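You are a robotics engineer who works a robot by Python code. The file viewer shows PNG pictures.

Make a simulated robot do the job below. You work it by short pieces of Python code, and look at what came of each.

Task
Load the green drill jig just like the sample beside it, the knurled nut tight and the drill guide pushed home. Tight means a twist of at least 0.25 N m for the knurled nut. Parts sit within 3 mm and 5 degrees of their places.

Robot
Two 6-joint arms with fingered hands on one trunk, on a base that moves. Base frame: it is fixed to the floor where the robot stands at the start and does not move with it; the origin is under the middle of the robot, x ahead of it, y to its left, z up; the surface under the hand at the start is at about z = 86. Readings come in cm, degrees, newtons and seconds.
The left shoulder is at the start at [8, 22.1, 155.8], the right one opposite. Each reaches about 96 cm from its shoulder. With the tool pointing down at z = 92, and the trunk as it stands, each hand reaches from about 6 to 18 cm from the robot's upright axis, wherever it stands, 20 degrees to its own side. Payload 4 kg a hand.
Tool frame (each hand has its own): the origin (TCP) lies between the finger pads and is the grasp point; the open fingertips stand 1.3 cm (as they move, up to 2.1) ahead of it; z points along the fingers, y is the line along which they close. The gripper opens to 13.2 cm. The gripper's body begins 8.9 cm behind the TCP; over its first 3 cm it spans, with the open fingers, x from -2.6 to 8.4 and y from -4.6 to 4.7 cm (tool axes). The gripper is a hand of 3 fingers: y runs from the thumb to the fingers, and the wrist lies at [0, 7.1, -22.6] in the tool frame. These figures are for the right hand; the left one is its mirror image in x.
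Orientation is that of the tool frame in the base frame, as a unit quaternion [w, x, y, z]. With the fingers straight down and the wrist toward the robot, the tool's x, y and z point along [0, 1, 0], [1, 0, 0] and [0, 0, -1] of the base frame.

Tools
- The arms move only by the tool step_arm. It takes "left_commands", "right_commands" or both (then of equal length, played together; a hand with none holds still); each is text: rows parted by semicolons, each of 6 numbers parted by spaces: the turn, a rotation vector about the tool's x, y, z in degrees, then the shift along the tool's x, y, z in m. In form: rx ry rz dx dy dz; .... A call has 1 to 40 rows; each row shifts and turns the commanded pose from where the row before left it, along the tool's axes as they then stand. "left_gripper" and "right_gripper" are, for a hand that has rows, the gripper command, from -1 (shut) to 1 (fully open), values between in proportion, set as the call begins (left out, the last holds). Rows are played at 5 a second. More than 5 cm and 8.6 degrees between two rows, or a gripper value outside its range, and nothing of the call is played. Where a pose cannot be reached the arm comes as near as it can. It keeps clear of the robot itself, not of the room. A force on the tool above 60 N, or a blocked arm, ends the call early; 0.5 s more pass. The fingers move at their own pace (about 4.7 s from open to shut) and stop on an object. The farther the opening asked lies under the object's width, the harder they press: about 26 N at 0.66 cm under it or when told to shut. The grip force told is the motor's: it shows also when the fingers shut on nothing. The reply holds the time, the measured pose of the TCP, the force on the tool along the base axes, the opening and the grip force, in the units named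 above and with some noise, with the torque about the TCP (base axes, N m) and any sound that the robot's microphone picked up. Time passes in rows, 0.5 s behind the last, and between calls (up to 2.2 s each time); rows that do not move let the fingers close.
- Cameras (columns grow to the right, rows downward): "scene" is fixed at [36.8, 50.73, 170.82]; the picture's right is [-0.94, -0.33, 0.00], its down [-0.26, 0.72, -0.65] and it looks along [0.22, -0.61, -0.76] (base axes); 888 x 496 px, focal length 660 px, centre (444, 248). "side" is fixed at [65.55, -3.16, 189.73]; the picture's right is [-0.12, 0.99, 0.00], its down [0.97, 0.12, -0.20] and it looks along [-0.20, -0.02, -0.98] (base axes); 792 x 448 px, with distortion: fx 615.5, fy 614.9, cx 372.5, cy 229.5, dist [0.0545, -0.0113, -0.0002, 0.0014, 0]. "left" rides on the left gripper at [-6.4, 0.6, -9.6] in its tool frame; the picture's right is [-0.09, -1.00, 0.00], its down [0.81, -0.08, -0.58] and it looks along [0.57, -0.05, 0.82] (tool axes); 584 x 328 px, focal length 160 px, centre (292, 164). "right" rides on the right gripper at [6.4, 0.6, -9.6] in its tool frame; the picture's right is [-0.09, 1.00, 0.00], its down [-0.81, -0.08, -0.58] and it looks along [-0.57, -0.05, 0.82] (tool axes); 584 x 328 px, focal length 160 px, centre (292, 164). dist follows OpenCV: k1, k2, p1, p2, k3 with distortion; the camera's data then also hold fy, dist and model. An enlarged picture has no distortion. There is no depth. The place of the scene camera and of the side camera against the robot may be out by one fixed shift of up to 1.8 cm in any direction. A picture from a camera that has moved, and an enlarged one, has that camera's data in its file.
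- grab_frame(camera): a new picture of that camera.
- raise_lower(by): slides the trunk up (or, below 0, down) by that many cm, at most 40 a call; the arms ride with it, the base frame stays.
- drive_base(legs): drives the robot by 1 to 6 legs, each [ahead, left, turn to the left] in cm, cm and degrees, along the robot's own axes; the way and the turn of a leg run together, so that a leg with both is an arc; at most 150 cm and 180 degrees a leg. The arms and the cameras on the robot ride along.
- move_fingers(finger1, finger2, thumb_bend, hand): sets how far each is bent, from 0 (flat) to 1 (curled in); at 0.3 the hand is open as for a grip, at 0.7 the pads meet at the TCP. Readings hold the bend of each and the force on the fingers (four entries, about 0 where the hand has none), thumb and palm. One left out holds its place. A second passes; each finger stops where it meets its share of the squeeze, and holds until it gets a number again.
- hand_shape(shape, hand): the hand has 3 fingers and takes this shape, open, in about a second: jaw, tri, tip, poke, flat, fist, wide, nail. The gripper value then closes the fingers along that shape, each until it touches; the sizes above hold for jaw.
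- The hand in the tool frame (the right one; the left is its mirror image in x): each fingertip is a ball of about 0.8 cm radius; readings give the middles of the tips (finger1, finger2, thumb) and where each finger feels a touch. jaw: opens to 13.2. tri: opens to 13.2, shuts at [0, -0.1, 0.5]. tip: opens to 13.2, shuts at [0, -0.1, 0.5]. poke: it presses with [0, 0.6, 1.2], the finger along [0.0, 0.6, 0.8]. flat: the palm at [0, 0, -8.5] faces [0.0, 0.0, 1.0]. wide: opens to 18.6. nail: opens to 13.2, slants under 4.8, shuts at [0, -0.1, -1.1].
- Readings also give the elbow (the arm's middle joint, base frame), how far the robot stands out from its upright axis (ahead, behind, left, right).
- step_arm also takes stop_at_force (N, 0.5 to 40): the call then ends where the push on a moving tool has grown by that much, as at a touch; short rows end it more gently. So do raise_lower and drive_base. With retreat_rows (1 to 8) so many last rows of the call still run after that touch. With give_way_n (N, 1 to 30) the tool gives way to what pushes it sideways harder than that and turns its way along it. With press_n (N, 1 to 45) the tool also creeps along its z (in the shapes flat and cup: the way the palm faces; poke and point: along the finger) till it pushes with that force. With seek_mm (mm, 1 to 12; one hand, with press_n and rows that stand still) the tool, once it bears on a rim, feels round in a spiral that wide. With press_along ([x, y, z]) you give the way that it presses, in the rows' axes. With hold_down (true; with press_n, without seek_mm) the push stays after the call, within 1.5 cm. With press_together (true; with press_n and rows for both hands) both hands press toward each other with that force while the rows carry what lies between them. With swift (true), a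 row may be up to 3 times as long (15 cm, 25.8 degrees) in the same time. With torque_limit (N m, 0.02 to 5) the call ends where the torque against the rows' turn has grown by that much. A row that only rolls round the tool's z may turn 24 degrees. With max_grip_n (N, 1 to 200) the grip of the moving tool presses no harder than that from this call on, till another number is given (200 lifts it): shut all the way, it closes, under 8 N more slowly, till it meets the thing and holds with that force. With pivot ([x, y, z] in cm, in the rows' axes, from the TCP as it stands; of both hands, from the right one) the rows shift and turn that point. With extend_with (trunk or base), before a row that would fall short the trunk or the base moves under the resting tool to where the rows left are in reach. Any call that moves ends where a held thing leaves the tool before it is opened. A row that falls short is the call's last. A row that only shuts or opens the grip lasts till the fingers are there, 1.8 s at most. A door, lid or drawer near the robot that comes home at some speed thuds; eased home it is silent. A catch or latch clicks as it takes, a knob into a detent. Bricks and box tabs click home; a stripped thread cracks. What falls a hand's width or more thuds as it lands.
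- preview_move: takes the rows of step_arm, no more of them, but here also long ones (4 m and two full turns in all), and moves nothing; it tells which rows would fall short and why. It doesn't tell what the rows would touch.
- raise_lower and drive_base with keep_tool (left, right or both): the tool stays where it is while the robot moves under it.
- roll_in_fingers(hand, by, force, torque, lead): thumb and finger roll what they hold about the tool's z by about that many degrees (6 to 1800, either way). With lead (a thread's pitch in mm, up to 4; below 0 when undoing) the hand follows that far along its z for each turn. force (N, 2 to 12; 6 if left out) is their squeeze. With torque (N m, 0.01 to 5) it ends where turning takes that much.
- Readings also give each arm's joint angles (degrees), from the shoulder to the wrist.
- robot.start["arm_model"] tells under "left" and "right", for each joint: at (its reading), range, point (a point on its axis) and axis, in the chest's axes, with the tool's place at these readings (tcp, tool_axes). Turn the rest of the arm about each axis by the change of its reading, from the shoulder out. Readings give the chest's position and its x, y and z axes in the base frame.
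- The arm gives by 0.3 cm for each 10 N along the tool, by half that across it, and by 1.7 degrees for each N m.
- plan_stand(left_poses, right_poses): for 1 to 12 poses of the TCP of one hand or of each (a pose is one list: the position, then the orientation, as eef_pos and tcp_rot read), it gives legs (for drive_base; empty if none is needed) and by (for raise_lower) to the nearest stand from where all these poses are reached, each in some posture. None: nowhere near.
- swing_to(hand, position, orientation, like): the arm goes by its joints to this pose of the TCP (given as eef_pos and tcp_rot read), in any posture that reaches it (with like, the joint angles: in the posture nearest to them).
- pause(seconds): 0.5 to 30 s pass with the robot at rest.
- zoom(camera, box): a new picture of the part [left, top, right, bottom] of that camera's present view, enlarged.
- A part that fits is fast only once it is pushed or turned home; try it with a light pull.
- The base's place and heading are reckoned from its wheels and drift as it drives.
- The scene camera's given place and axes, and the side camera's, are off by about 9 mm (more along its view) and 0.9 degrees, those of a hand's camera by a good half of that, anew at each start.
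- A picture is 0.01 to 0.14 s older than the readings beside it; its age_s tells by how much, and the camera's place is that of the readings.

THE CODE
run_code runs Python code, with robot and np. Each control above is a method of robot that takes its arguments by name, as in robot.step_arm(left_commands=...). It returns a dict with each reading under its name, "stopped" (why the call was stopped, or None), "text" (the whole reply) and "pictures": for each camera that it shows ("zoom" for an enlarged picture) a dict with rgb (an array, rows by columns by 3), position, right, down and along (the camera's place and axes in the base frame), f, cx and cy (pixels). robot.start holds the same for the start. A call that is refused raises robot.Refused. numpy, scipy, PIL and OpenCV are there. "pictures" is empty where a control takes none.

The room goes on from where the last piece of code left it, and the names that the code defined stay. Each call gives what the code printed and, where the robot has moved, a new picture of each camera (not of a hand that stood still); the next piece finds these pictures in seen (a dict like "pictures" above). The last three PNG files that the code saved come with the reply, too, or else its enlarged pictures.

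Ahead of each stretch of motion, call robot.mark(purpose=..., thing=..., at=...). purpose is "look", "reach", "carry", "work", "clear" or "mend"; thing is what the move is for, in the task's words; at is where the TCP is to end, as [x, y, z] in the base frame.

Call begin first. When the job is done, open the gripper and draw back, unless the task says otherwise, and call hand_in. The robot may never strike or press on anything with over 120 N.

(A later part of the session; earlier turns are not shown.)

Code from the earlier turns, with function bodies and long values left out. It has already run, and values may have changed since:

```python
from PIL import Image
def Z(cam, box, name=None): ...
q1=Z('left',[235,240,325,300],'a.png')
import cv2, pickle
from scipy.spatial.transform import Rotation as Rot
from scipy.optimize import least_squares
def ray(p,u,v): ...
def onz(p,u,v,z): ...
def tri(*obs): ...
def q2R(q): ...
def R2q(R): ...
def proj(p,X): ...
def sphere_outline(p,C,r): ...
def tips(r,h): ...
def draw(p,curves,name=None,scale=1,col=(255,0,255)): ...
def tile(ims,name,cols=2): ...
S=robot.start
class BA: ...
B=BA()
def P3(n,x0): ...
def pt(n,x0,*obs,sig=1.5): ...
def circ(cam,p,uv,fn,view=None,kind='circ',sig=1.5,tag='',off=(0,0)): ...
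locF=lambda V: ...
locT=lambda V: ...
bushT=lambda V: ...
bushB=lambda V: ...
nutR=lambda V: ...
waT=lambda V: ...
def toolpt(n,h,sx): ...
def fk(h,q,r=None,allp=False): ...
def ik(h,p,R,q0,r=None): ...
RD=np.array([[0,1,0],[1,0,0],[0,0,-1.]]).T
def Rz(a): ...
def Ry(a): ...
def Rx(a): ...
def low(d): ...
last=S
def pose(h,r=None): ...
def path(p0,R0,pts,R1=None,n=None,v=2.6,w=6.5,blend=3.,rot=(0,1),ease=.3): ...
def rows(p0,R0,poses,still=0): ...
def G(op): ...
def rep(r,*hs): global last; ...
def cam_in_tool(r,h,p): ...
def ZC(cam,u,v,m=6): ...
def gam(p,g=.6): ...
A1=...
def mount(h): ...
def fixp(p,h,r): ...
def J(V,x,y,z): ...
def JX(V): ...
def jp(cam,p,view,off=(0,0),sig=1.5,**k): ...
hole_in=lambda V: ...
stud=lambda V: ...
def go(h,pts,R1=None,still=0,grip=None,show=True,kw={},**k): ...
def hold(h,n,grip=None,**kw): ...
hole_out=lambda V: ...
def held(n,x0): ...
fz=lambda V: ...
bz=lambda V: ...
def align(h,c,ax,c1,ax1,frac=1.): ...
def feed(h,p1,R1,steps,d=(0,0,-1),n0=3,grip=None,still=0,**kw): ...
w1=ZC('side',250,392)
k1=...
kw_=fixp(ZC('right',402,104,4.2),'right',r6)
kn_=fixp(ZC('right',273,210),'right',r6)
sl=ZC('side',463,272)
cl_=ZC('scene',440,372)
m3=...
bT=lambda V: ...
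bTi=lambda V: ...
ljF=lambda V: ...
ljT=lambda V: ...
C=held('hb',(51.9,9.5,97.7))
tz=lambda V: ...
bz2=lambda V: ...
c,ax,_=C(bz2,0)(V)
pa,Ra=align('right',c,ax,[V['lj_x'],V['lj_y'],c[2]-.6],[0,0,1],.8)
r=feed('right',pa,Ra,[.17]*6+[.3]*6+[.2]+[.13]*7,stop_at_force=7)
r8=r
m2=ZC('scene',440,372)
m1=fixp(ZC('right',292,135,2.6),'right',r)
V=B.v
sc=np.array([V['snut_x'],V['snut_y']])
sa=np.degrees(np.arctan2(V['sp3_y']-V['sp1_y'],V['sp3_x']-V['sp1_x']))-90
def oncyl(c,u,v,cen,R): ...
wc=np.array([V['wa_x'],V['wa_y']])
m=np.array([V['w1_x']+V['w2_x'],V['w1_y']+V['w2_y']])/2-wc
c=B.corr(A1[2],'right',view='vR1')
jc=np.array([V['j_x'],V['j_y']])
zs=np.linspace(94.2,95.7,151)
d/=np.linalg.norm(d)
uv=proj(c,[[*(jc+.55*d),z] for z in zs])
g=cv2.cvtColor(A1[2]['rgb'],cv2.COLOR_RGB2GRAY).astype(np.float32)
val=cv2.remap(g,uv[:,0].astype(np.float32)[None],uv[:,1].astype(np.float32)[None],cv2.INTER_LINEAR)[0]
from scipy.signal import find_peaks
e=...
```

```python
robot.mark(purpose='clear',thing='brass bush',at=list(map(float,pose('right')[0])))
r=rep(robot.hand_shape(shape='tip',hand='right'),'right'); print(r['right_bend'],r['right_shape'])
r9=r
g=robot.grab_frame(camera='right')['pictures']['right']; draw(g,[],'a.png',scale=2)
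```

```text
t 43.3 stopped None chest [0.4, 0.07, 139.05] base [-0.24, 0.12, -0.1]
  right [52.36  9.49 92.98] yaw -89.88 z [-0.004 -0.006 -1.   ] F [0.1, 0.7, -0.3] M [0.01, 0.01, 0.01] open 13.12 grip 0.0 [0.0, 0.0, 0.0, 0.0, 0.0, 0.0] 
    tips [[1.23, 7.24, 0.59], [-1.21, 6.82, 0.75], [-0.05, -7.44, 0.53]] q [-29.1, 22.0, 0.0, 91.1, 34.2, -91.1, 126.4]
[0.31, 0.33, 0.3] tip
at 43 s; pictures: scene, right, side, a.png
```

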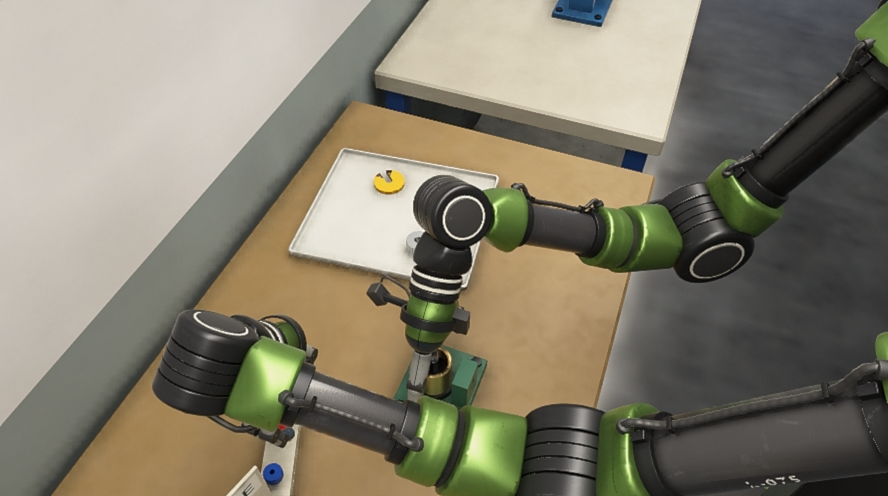

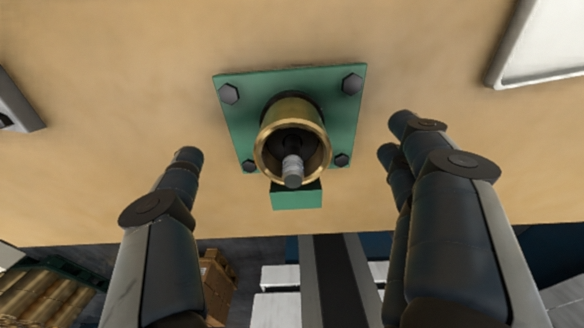

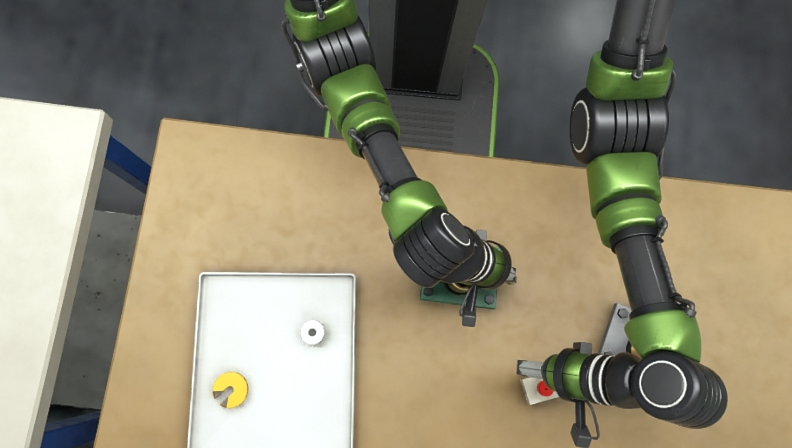

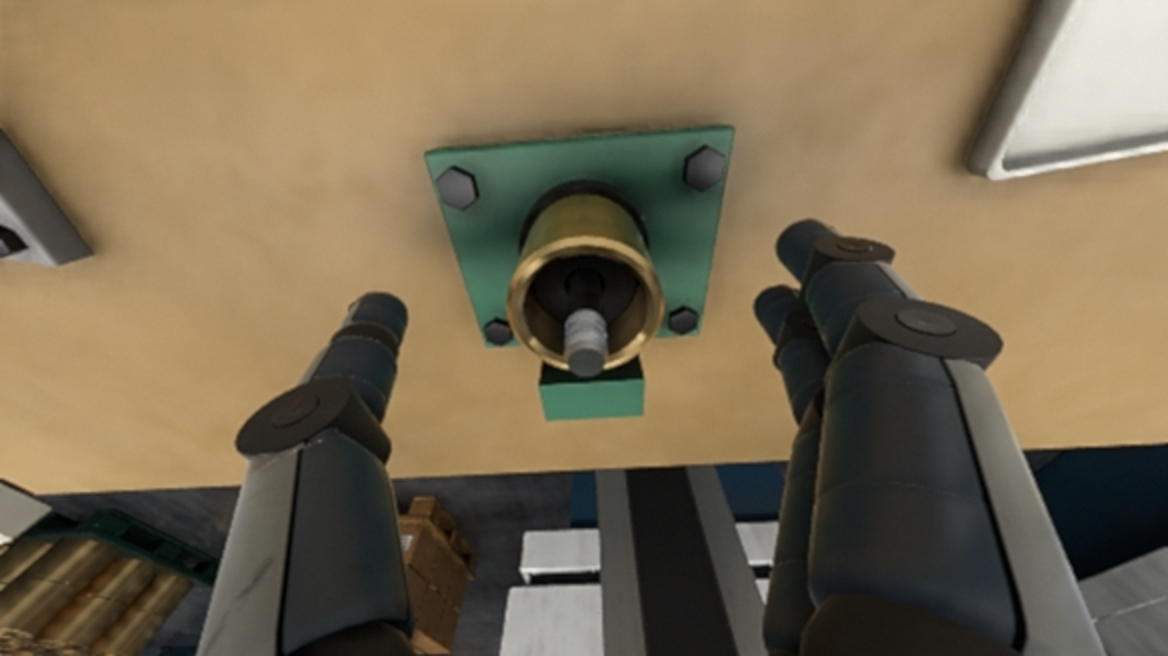

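```python
c=B.corr(w1,'side')
for uv,z in [((73,100),86.57),((57,400),86.57),((62,100),87.6),((46,400),87.6)]: print(onz(c,*uv,z))
# filtered estimate of the commanded orientation
def tilt(ay=0,ax=0): return Rot.from_euler('yx',[ay,ax],degrees=True).as_matrix()
Rw=Rz(-83)@RD@tilt(5,0); print(Rw)
Rest=Rot.from_matrix([pose('right',r8)[1],pose('right',r9)[1]]).mean().as_matrix()
p0=(pose('right',r8)[0]+pose('right',r9)[0])/2
gw=np.array([V['wa_x'],V['wa_y'],87.4])-Rw@[0,.06,.47]; print(gw)
ps=path(p0,Rest,[p0+[.5,0,2.5],[56,8.5,98],gw+[-1,1.5,6],gw+[0,0,1.7]],Rw,v=3,blend=4,ease=.25,rot=(.15,.9))
robot.mark(purpose='reach',thing='yellow C-washer',at=list(map(float,gw)))
pv=robot.preview_move(right_commands=rows(p0,Rest,ps))['text']; print(pv)
if pv.startswith('every row'):
    r=rep(robot.step_arm(right_commands=rows(p0,Rest,ps),right_gripper=G(6.4)),'right','left'); r10=r
    k1=fixp(ZC('right',300,125,2.6),'right',r); draw(k1,[],'a.png',scale=2)
    k2=ZC('scene',390,170); Image.fromarray(k2['rgb']).save('b.png')
```

```text
[ 71.524 -31.948  86.57 ]
[ 79.336 -31.166  86.57 ]
[ 71.489 -31.955  87.6  ]
[ 79.222 -31.176  87.6  ]
[[ 0.989  0.122  0.087]
 [ 0.121 -0.993  0.011]
 [ 0.087  0.    -0.996]]
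[ 73.828 -25.764  87.868]
every row is in reach
right fingertips at the last pose, as now bent (base frame): [[76.0, -32.9, 88.9], [73.6, -33.0, 88.6], [73.0, -18.5, 88.9]]
t 48.0 stopped None chest [0.54, -0.12, 139.08] base [-0.24, 0.12, -0.1]
   right joints allow a turn about the tool's z of [90.0, -10.0]
  right [ 74.   -26.03  89.42] yaw -83.11 z [ 0.087  0.011 -0.996] F [-0.2, 0.4, -0.3] M [-0.02, -0.02, -0.02] open 6.36 grip 0.0 [0.0, 0.0, 0.0, 0.0, 0.0, 0.0] 
    tips [[1.19, 3.87, 0.49], [-1.25, 3.92, 0.49], [0.02, -4.14, 0.36]] q [9.8, 51.0, 0.0, 34.7, 39.5, -93.5, 71.1]
  left [65.8  22.73 96.15] yaw 87.82 z [ 0.004 -0.    -1.   ] F [0.0, 0.4, 0.3] M [-0.02, 0.02, -0.01] open 3.98 grip 0.1 [0.1, 0.0, 0.0, 0.0, 0.0, 0.1] 
    tips [[-1.11, 2.88, 0.62], [1.2, 2.76, 0.52], [0.02, -2.89, 0.45]] q [7.7, 35.1, 0.0, 75.3, 43.0, -111.3, 95.9]
at 48 s; pictures: scene, right, side, a.png, b.png
```

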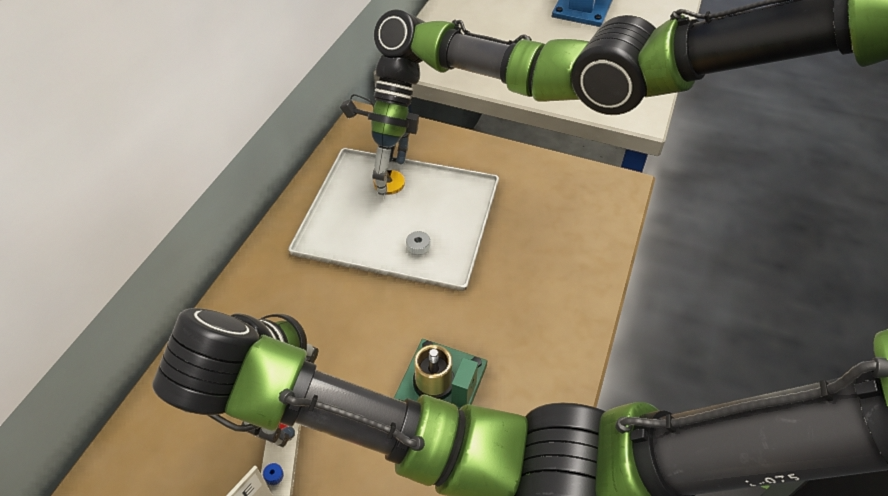

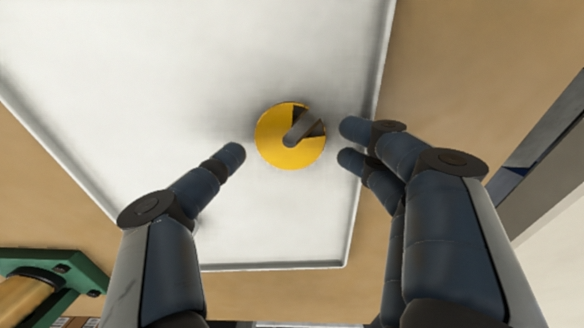

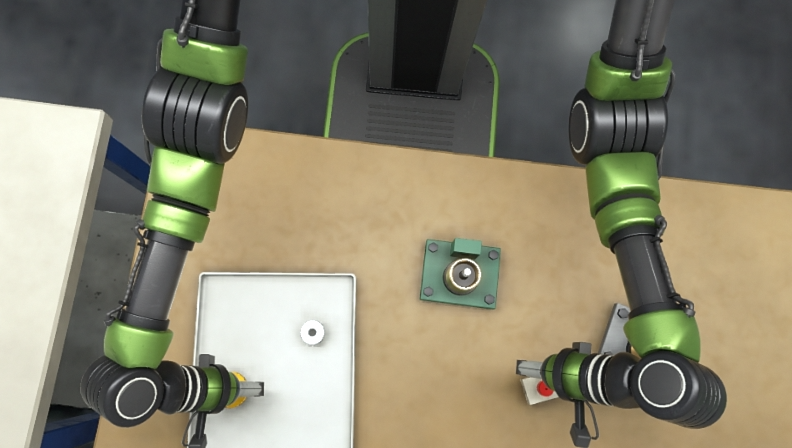

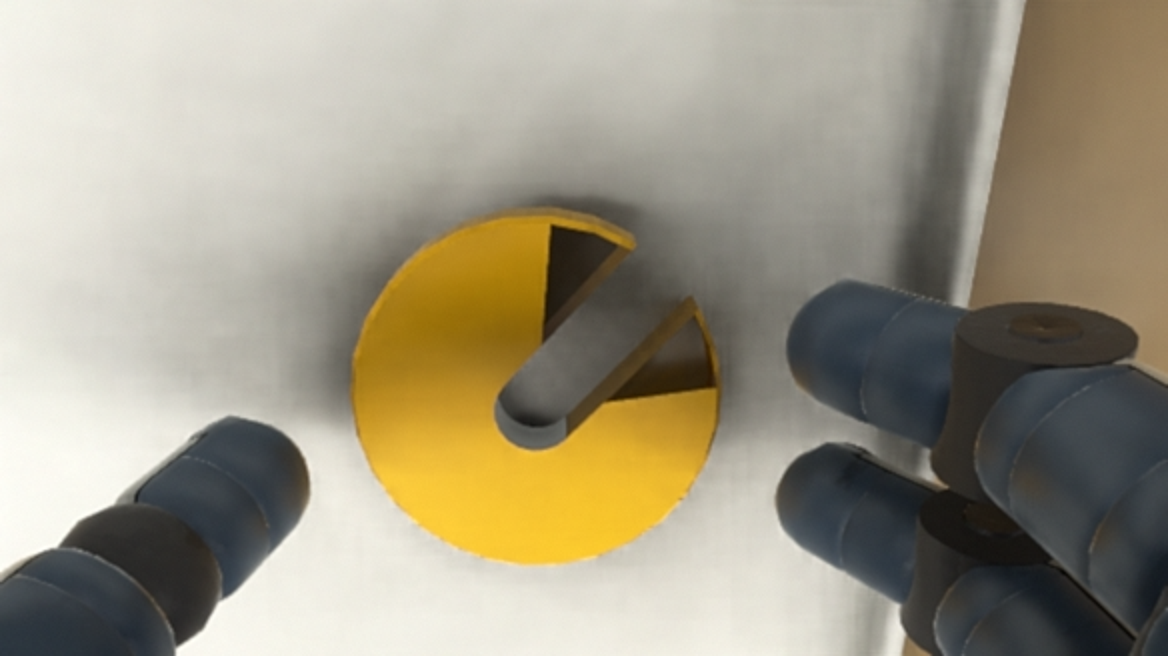

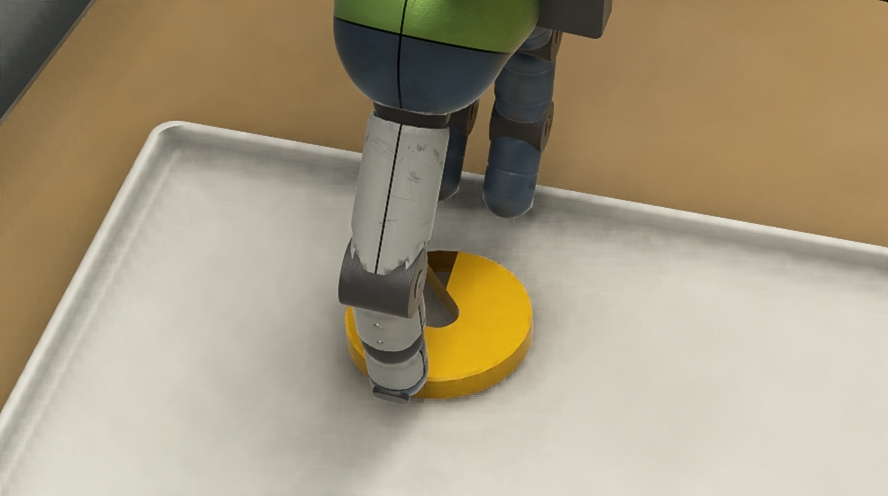

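```python
circ('right',k1,np.array([(352,392),(720,388),(540,565),(535,216),(400,520),(670,522)])/2,waT,'vR10',sig=1.2,tag='waT')
B.solve(); B.show('vR10','wa','tray'); V=B.v
p0,R0=pose('right')
for tl in (4,3,2,0):
    Rw=Rz(-84)@RD@tilt(tl,-1.5); gw=np.array([V['wa_x'],V['wa_y'],87.33])-Rw@[0,-.1,.44]
    tp=gw+np.array(last['right_fingertips'])@Rw.T
    print(tl,gw,tp[:,2],ik('right',gw,Rw,last['right_joint angles'],last))
    print(robot.preview_move(right_commands=rows(p0,R0,path(p0,R0,[gw],Rw,n=6)))['text'])
print(fk('right',last['right_joint angles'],last)[0]-p0)
```

```text
cost 160.2
  big circ right locF [ 0.51  0.92 -0.9  -0.01 -3.94  1.54]
  big circ right waT [-0.85 -0.13 -1.46  1.96  3.08  2.68]
vR10_t0=-0.01±0.03  vR10_r0=-0.01±0.08  vR10_t1=0.01±0.03  vR10_r1=-0.02±0.08  vR10_t2=0.03±0.04  vR10_r2=-0.00±0.08
wa_x=73.89±0.03  wa_y=-25.84±0.03  wa_z=87.40±0.10  wa_R=2.81±0.01
tray_z=86.58±0.09
4 [ 73.866 -25.929  87.771] [87.467 87.298 87.305] (array([  9.039,  55.563,   0.   ,  22.914,  38.012, -87.218,  68.53 ]), np.float64(2.253741332161972e-14))
every row is in reach
right fingertips at the last pose, as now bent (base frame): [[75.4, -29.6, 87.4], [73.0, -29.8, 87.3], [73.3, -21.7, 87.2]]
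3 [ 73.873 -25.928  87.772] [87.446 87.32  87.305] (array([  8.947,  60.847,   0.   ,  12.126,  38.005, -83.496,  65.855]), np.float64(0.017833556927740593))
every row is in reach
right fingertips at the last pose, as now bent (base frame): [[75.4, -29.6, 87.4], [73.0, -29.8, 87.3], [73.4, -21.7, 87.2]]
2 [ 73.881 -25.927  87.772] [87.425 87.342 87.305] (array([  8.839,  60.927,   0.   ,  12.126,  37.715, -83.734,  66.484]), np.float64(0.25157464354517395))
every row is in reach
right fingertips at the last pose, as now bent (base frame): [[75.4, -29.6, 87.4], [73.0, -29.8, 87.3], [73.3, -21.7, 87.3]]
0 [ 73.896 -25.925  87.772] [87.384 87.385 87.304] (array([  8.634,  61.079,   0.   ,  12.126,  37.162, -84.214,  67.708]), np.float64(0.7226199640705436))
every row is in reach
right fingertips at the last pose, as now bent (base frame): [[75.4, -29.6, 87.3], [73.0, -29.8, 87.3], [73.3, -21.7, 87.3]]
[-0.471 -0.04   0.188]
at 48 s; pictures: scene, side
```

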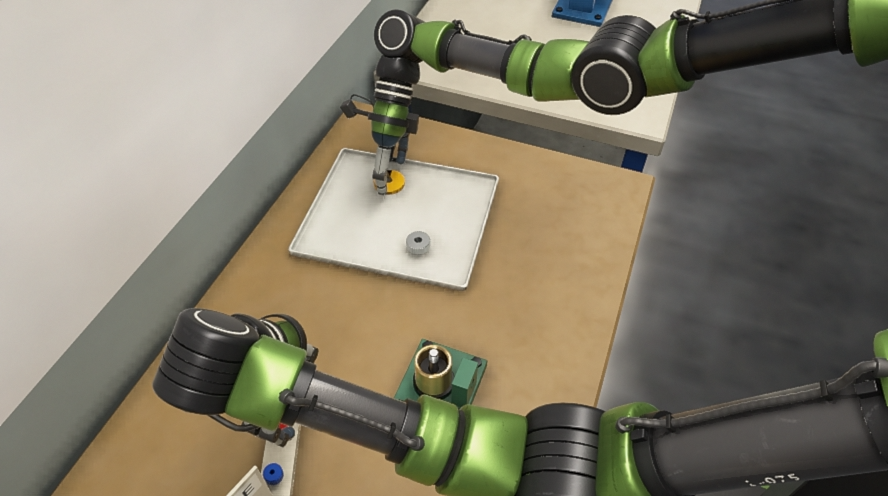

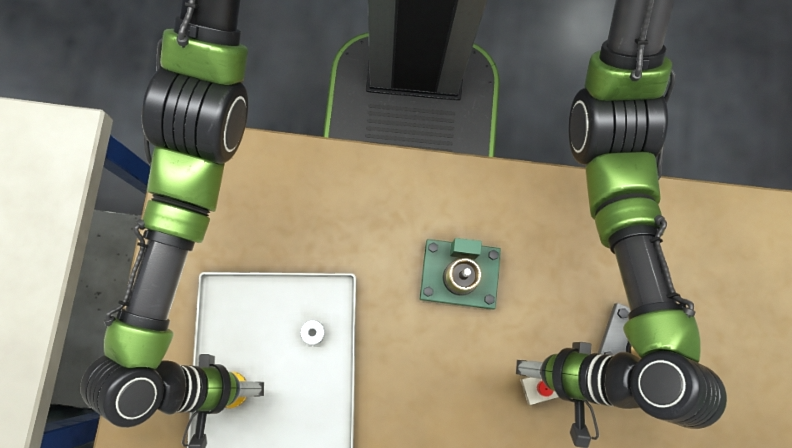

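```python
Rw=Rz(-84)@RD@tilt(2.3,-1.5); gw=np.array([V['wa_x'],V['wa_y'],87.33])-Rw@[0,-.02,.44]
r=feed('right',gw+[0,0,.6],Rw,[.15]*2+[.1]*7,n0=4,stop_at_force=3)
print(tips(r,'right')); r11=r
k1=fixp(ZC('right',296,140,2.6),'right',r); draw(k1,[],'a.png',scale=2)
k2=ZC('scene',390,178); Image.fromarray(k2['rgb']).save('b.png')
```

```text
t 50.5 stopped stopped in row 10 (right hand): the force on the tool changed by as much as was asked; the commanded pose now lies on the row's line, as far along as the tool got chest [0.55, -0.12, 139.07] base [-0.24, 0.12, -0.1]
   right_touch [None, None, [-0.5, -4.44, 1.32]]
   right joints allow a turn about the tool's z of [90.0, 0.0]
   stopped in row 10 (right hand) the force on the tool changed by as much as was asked; the commanded pose now lies on the row's line, as far along as the tool got
  right [ 74.03 -25.76  87.99] yaw -83.83 z [ 0.043 -0.02  -0.999] F [0.2, -0.4, 0.1] M [0.01, 0.03, 0.0] open 6.38 grip 0.1 [0.0, 0.0, 0.1, 0.0, 0.7, 0.1] 
    tips [[1.19, 3.87, 0.49], [-1.25, 3.92, 0.49], [0.02, -4.14, 0.36]] q [8.9, 57.0, 0.0, 20.8, 37.7, -87.8, 69.1]
[[ 75.649 -29.487  87.643]
 [ 73.23  -29.801  87.545]
 [ 73.621 -21.65   87.531]]
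at 51 s; pictures: scene, right, side, a.png, b.png
```

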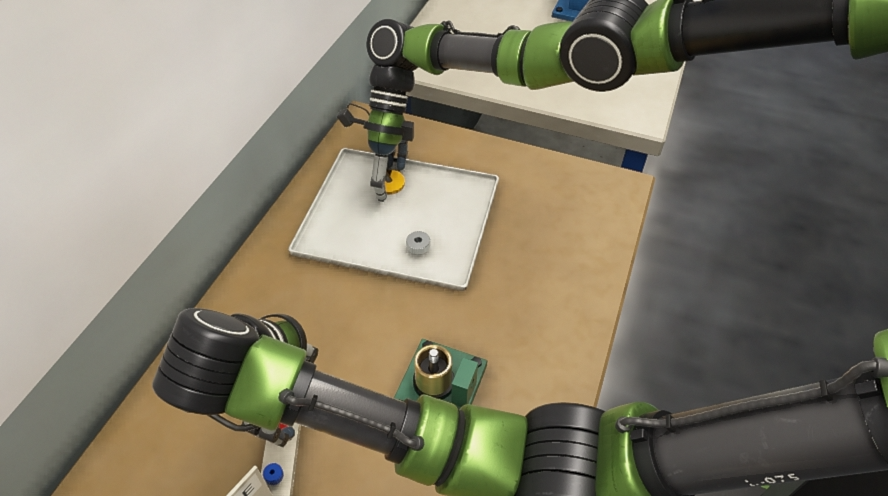

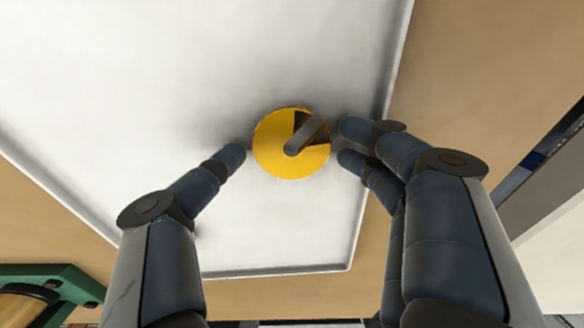

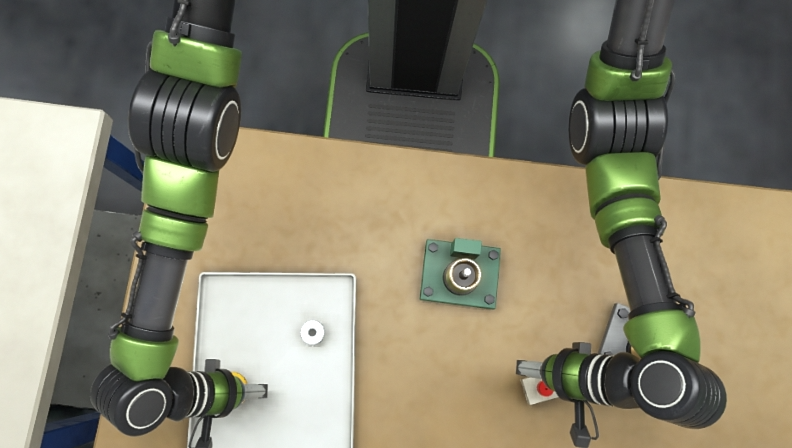

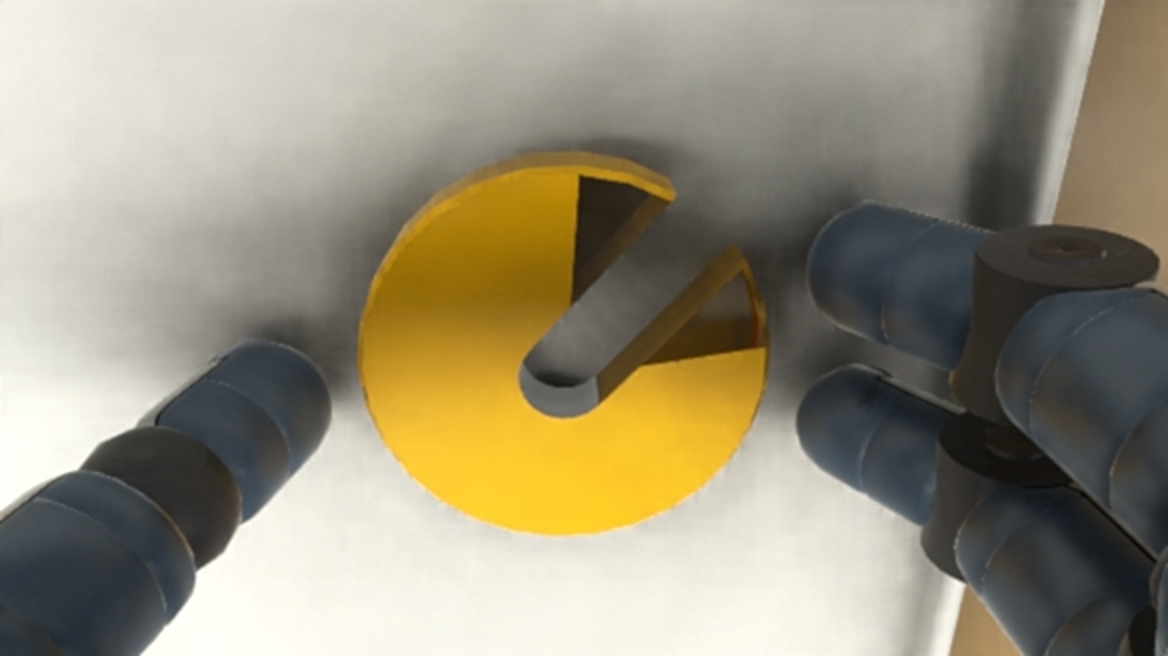

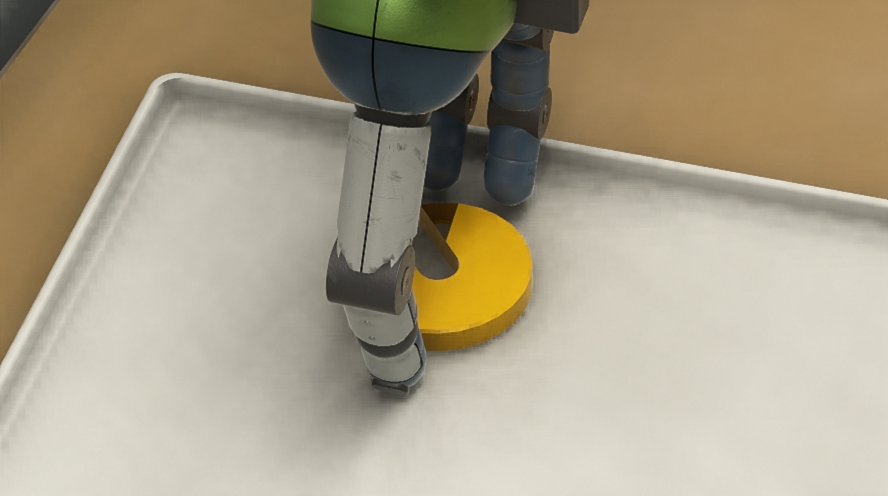

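```python
p0,R0=pose('right'); Rw=Rz(-84)@RD@tilt(2.3,-.2)
nail=np.array([0,-4.44,1.32]); pn=p0+R0@nail+[-.13,0,0]-Rw@nail
r=rep(robot.step_arm(right_commands=rows(p0,R0,path(p0,R0,[pn],Rw,n=2,ease=0),still=1),press_n=3),'right'); print(tips(r,'right'))
r=hold('right',4,grip=-1,max_grip_n=6,press_n=3); print(tips(r,'right')); r12=r
k3=fixp(ZC('right',296,140,2.6),'right',r); draw(k3,[],'a.png',scale=2)
k2=ZC('scene',390,178); Image.fromarray(k2['rgb']).save('b.png')
```

```text
t 51.8 stopped None chest [0.53, -0.09, 139.08] base [-0.24, 0.12, -0.1]
   right_touch [None, [-1.54, 4.02, 1.4], None]
   right joints allow a turn about the tool's z of [90.0, 0.0]
  right [ 73.88 -25.83  87.72] yaw -83.81 z [ 0.046 -0.002 -0.999] F [0.8, 1.0, 2.1] M [-0.09, 0.0, 0.0] open 6.37 grip 0.2 [0.0, 2.1, 0.0, 0.0, 0.0, 0.0] 
    tips [[1.19, 3.87, 0.49], [-1.25, 3.92, 0.49], [0.02, -4.14, 0.36]] q [9.4, 57.8, 0.0, 18.9, 38.7, -87.5, 67.9]
[[ 75.501 -29.55   87.31 ]
 [ 73.084 -29.863  87.199]
 [ 73.47  -21.713  87.334]]
t 54.0 stopped None chest [0.44, 0.06, 139.06] base [-0.24, 0.12, -0.1]
   left_mean force [0.27, 0.23, -0.23]
   right_mean force [0.09, -1.0, 3.44]
   right_touch [[0.87, 2.63, 0.58], [-1.4, 2.8, 0.98], [-0.06, -3.15, 0.65]]
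   right joints allow a turn about the tool's z of [90.0, 0.0]
  right [ 73.81 -25.93  87.94] yaw -83.81 z [ 0.044  0.    -0.999] F [0.6, -1.9, 5.7] M [-0.07, 0.09, 0.03] open 5.0 grip 6.2 [2.9, 5.7, 0.0, 0.0, 6.2, 0.0] 
    tips [[1.15, 3.15, 0.53], [-1.22, 3.05, 0.51], [-0.08, -3.45, 0.37]] q [9.4, 58.7, 0.0, 16.7, 38.7, -86.7, 67.2]
[[ 75.315 -28.937  87.475]
 [ 72.95  -29.094  87.39 ]
 [ 73.375 -22.509  87.552]]
at 54 s; pictures: scene, right, side, a.png, b.png
```

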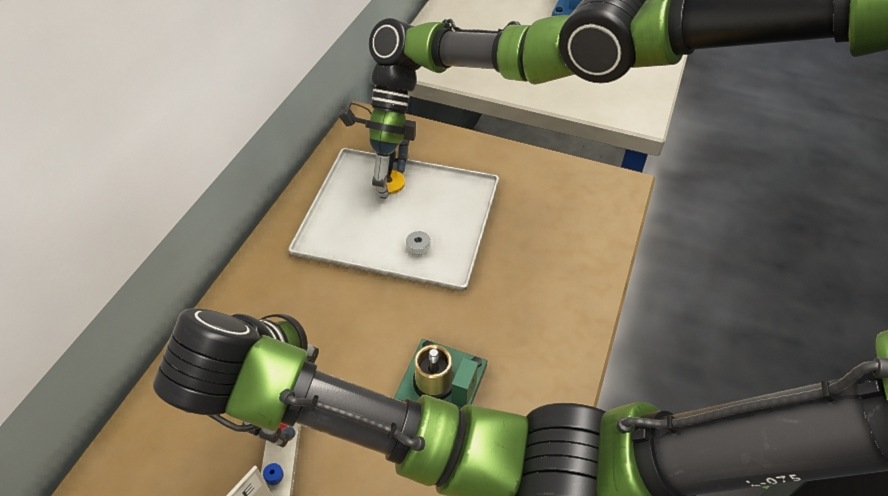

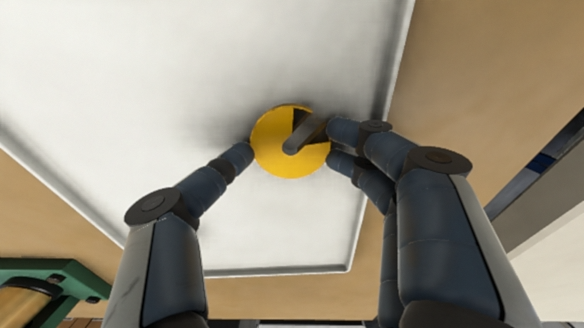

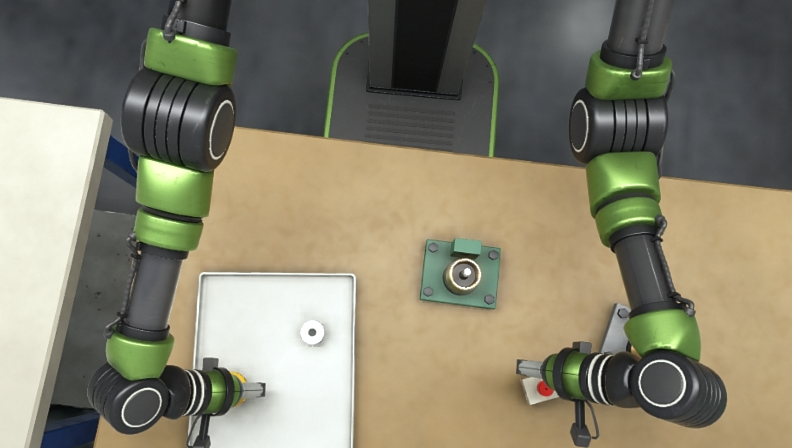

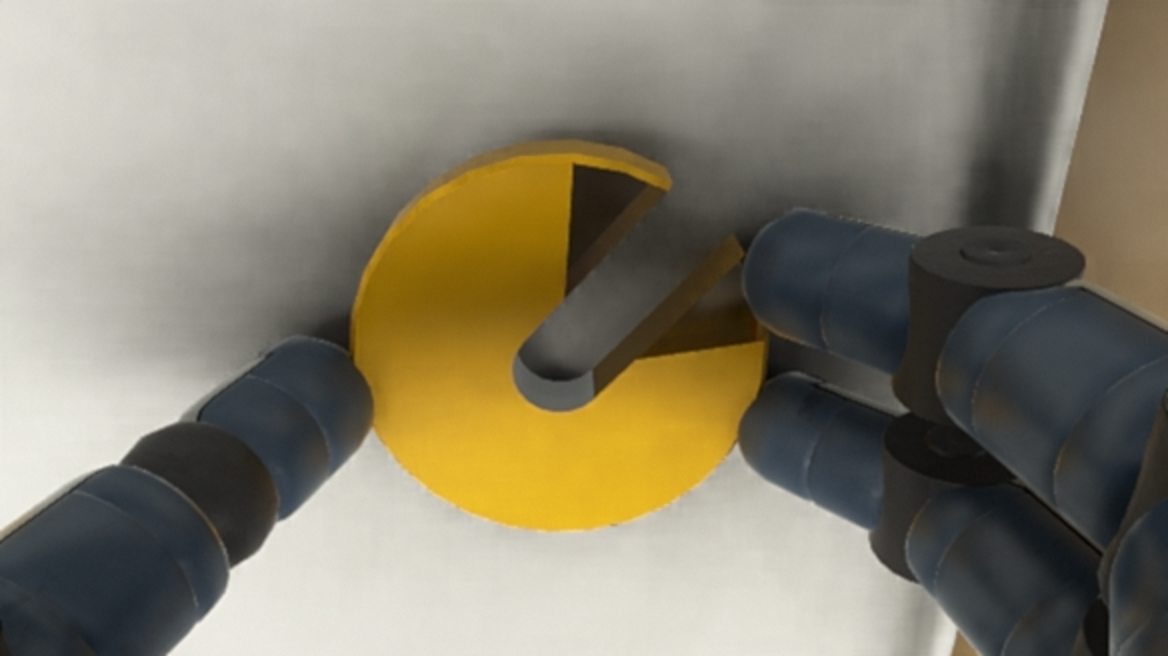

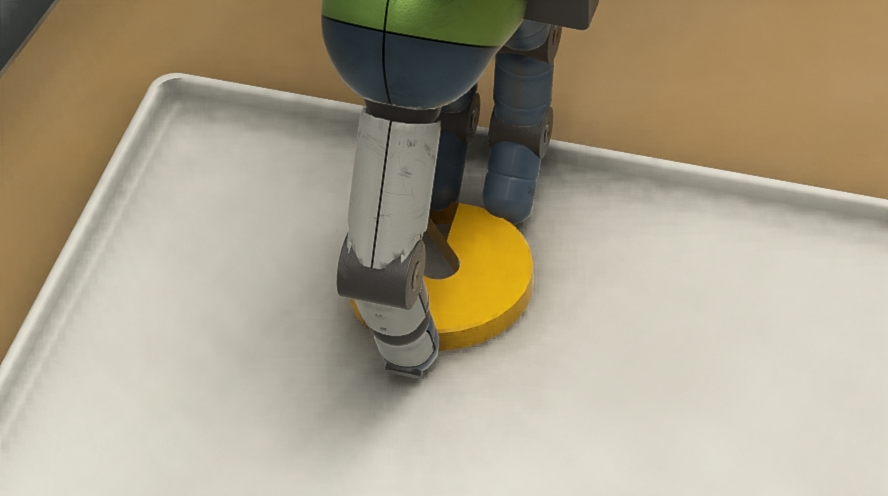

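```python
robot.mark(purpose='carry',thing='yellow C-washer',at=[52.3,9.5,95.0])
p0,R0=pose('right')
r=rep(robot.step_arm(right_commands=rows(p0,R0,[(p0+[0,0,s],R0) for s in (.3,.9,1.5)])),'right'); r13=r
k4=fixp(ZC('right',296,140,2.6),'right',r); draw(k4,[],'a.png',scale=2)
k2=ZC('scene',390,178); Image.fromarray(k2['rgb']).save('b.png')
```

```text
t 55.2 stopped stopped in row 3 (right hand): the held thing left the tool; the commanded pose is now the measured one chest [0.45, -0.08, 139.1] base [-0.24, 0.12, -0.1]
   right joints allow a turn about the tool's z of [90.0, 0.0]
   stopped in row 3 (right hand) the held thing left the tool; the commanded pose is now the measured one
  right [ 73.66 -25.8   89.27] yaw -83.81 z [ 0.046  0.002 -0.999] F [0.4, 0.0, 0.2] M [0.02, -0.03, 0.03] open 3.41 grip 0.1 [0.0, 0.0, 0.0, 0.1, 0.0, 0.0] 
    tips [[1.21, 2.28, 0.48], [-1.19, 2.44, 0.44], [0.03, -2.57, 0.3]] q [9.4, 53.5, 0.0, 29.8, 38.8, -92.7, 72.0]
at 56 s; pictures: scene, right, side, a.png, b.png
```

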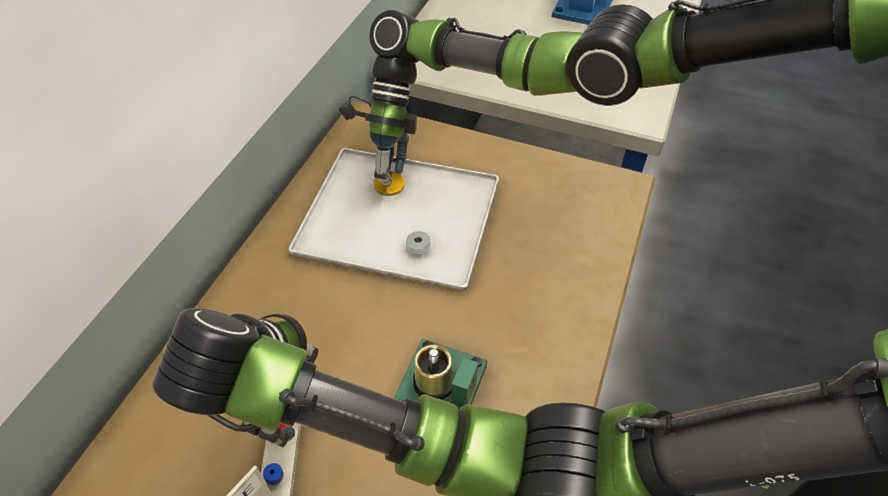

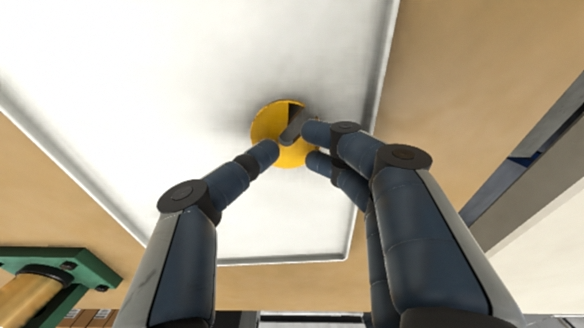

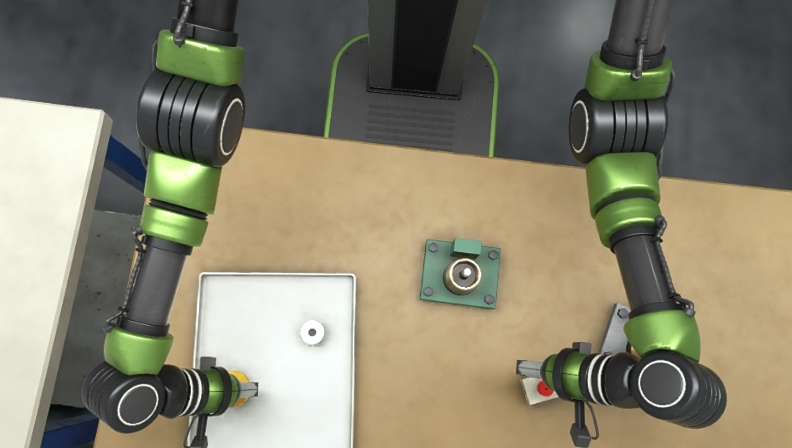

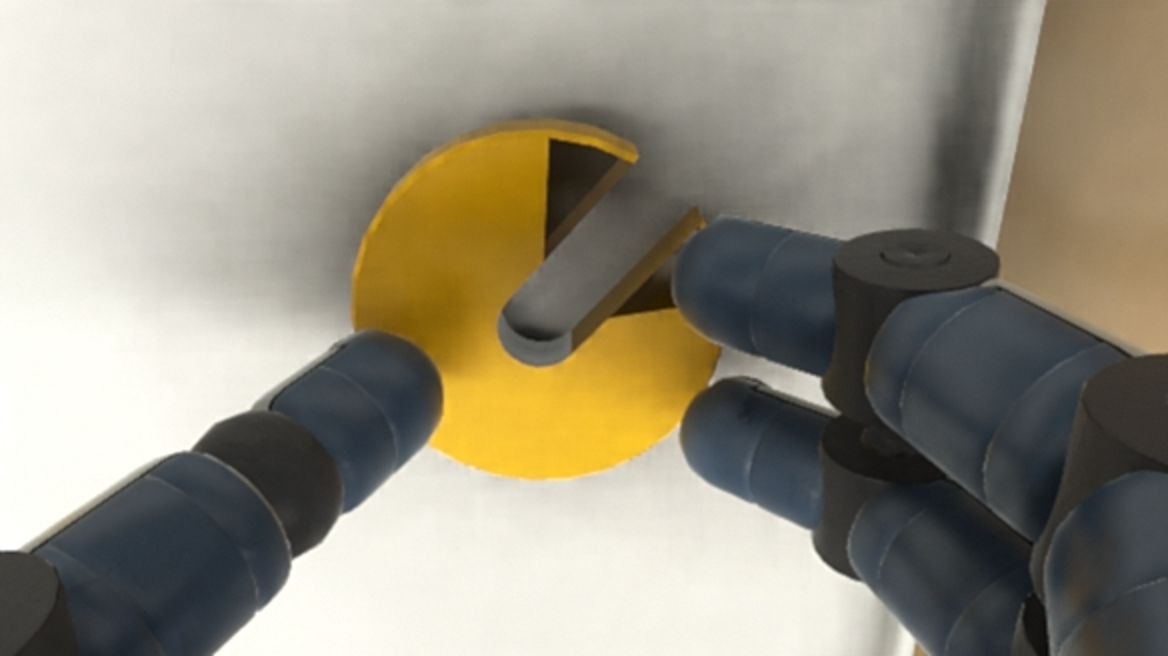

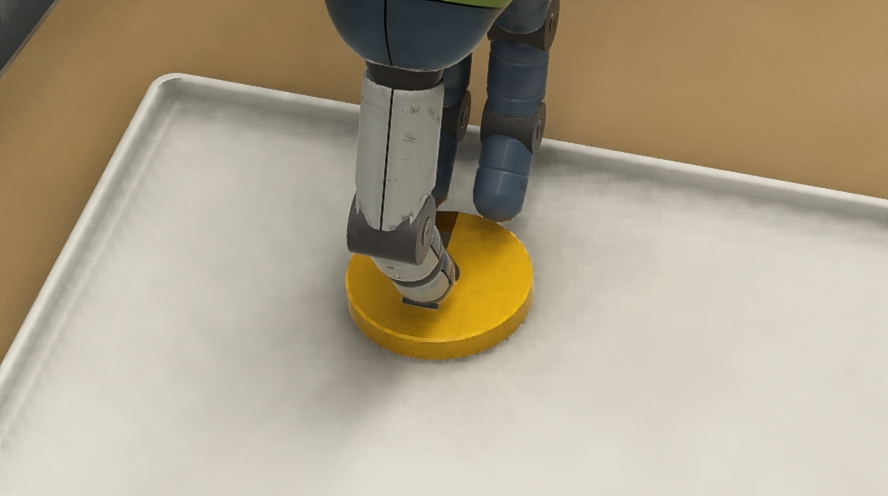

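```python
def contour(p,mask):
    cs,_=cv2.findContours(mask.astype(np.uint8),cv2.RETR_EXTERNAL,cv2.CHAIN_APPROX_NONE); return max(cs,key=len)[:,0,:]+.5
def fitc(c,uv,R,z0):
    uv=np.array(uv,float)
    f=lambda x:[np.linalg.norm(onz(c,u,v,x[2])[:2]-x[:2])-R for u,v in uv]
    s=least_squares(f,[*np.mean([onz(c,u,v,z0)[:2] for u,v in uv],0),z0]); return s.x,np.abs(s.fun).max()
for nm,p,uv in [('touch',k1,[(359,350),(769,345),(565,535),(560,165)]),('grip',k3,[(350,335),(769,345),(560,531),(555,153)]),('after',k4,[(351,300),(545,479),(540,129),(430,440),(670,430)])]:
    c=B.corr(p,'right'); x,e=fitc(c,np.array(uv)/2,2.81,87.35); print(nm,x,e,'in tool',p['Rt'].T@(x-p['tcp']))
c=B.corr(k4,'right'); e=[onz(c,u/2,v/2,87.4) for u,v in [(635,165),(545,262),(573,353),(680,248)]]
print([np.degrees(np.arctan2(*(e[i]-e[j])[:2][::-1])) for i,j in ((0,1),(3,2))])
c=B.corr(k2,'scene'); P=np.array([onz(c,u,v,87.35) for u,v in [(346,280),(533,275),(440,343),(455,212)]])
s=least_squares(lambda x:np.linalg.norm(P[:,:2]-x,axis=1)-2.81,[73.9,-25.5]); print('scene',s.x,s.fun)
lz=ZC('side',525,368); lz2=ZC('left',290,160,4.5); Image.fromarray(gam(lz2,.7)['rgb']).resize((1168,656)).save('a.png')
```

```text
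touch [ 73.927 -25.751  87.36 ] 0.005548893547979272 in tool [-0.127 -0.035  0.625]
grip [ 73.884 -25.836  87.444] 0.003498364730269987 in tool [ 0.062 -0.088  0.499]
after [ 73.694 -25.399  87.262] 0.03975395291602046 in tool [-0.011 -0.4    2.009]
[np.float64(-41.88390290294456), np.float64(-42.1359082343117)]
scene [ 73.716 -25.477] [-0.021 -0.019 -0.013 -0.014]
at 56 s; pictures: a.png
```

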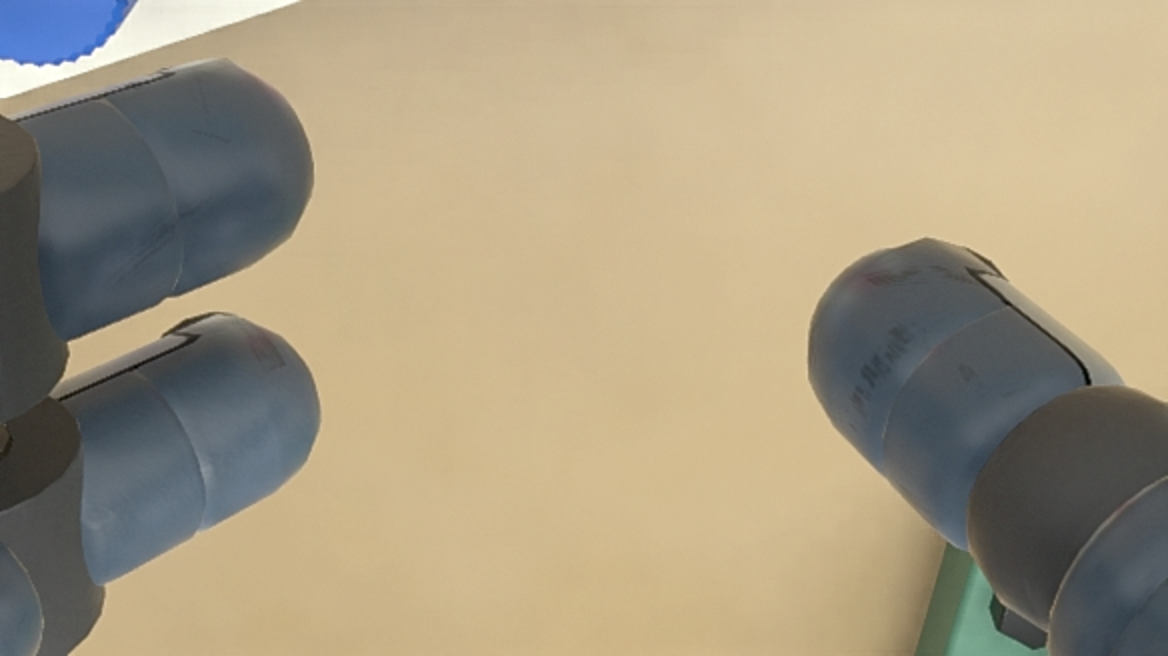

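```python
wc=np.array([73.71,-25.46]); Rw=Rz(-84)@RD@tilt(.7,-1.1); gw=np.array([*wc,87.33])-Rw@[0,-.08,.44]
robot.mark(purpose='mend',thing='yellow C-washer',at=list(map(float,gw)))
r=rep(robot.raise_lower(by=-4,keep_tool='right'),'right','left')
print(ik('right',gw+[-.47,0,.19],Rw,r['right_joint angles'],r))
r=go('right',[[gw[0],gw[1],89.15]],Rw,n=4,grip=G(6.3))
print(tips(r,'right'))
k1=fixp(ZC('right',296,140,2.6),'right',r); draw(k1,[],'a.png',scale=2)
```

```text
t 57.4 stopped None chest [0.46, 0.15, 134.94] base [-0.24, 0.12, -0.1]
  right [ 73.63 -25.82  89.31] yaw -83.81 z [ 0.046  0.002 -0.999] F [-0.2, 0.5, 0.9] M [0.0, -0.02, -0.04] open 0.0 grip 2.9 [0.0, 0.0, 0.0, 0.0, 0.0, 0.1] 
    tips [[1.25, 0.4, 0.46], [-1.25, 0.5, 0.45], [0.02, -0.53, 0.41]] q [9.5, 50.9, 0.0, 41.7, 39.4, -99.9, 77.9]
  left [65.8  22.8  92.25] yaw 87.82 z [ 0.004 -0.    -1.   ] F [-0.1, 0.0, -0.1] M [-0.01, -0.03, 0.0] open 3.98 grip 0.0 [0.0, 0.0, 0.1, 0.0, 0.0, 0.0] 
    tips [[-1.11, 2.88, 0.62], [1.2, 2.76, 0.52], [0.02, -2.89, 0.45]] q [7.8, 35.1, 0.0, 75.2, 43.0, -111.3, 95.8]
(array([  8.846,  53.988,   0.   ,  33.466,  37.85 , -96.71 ,  76.322]), np.float64(2.6394050242591624e-14))
t 58.8 stopped None chest [0.48, 0.15, 134.94] base [-0.24, 0.12, -0.1]
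   right joints allow a turn about the tool's z of [90.0, -10.0]
  right [ 73.7  -25.57  89.11] yaw -83.81 z [ 0.009 -0.02  -1.   ] F [0.2, 0.2, 1.2] M [-0.03, 0.02, -0.02] open 6.21 grip 0.1 [0.0, 0.0, 0.1, 0.0, 0.0, 0.0] 
    tips [[1.2, 3.98, 0.37], [-1.16, 3.9, 0.5], [0.01, -3.94, 0.51]] q [8.7, 53.5, 0.0, 36.6, 38.0, -98.9, 78.0]
[[ 75.325 -29.404  88.83 ]
 [ 72.972 -29.581  88.682]
 [ 73.29  -21.663  88.52 ]]
at 59 s; pictures: scene, right, left, side, a.png
```

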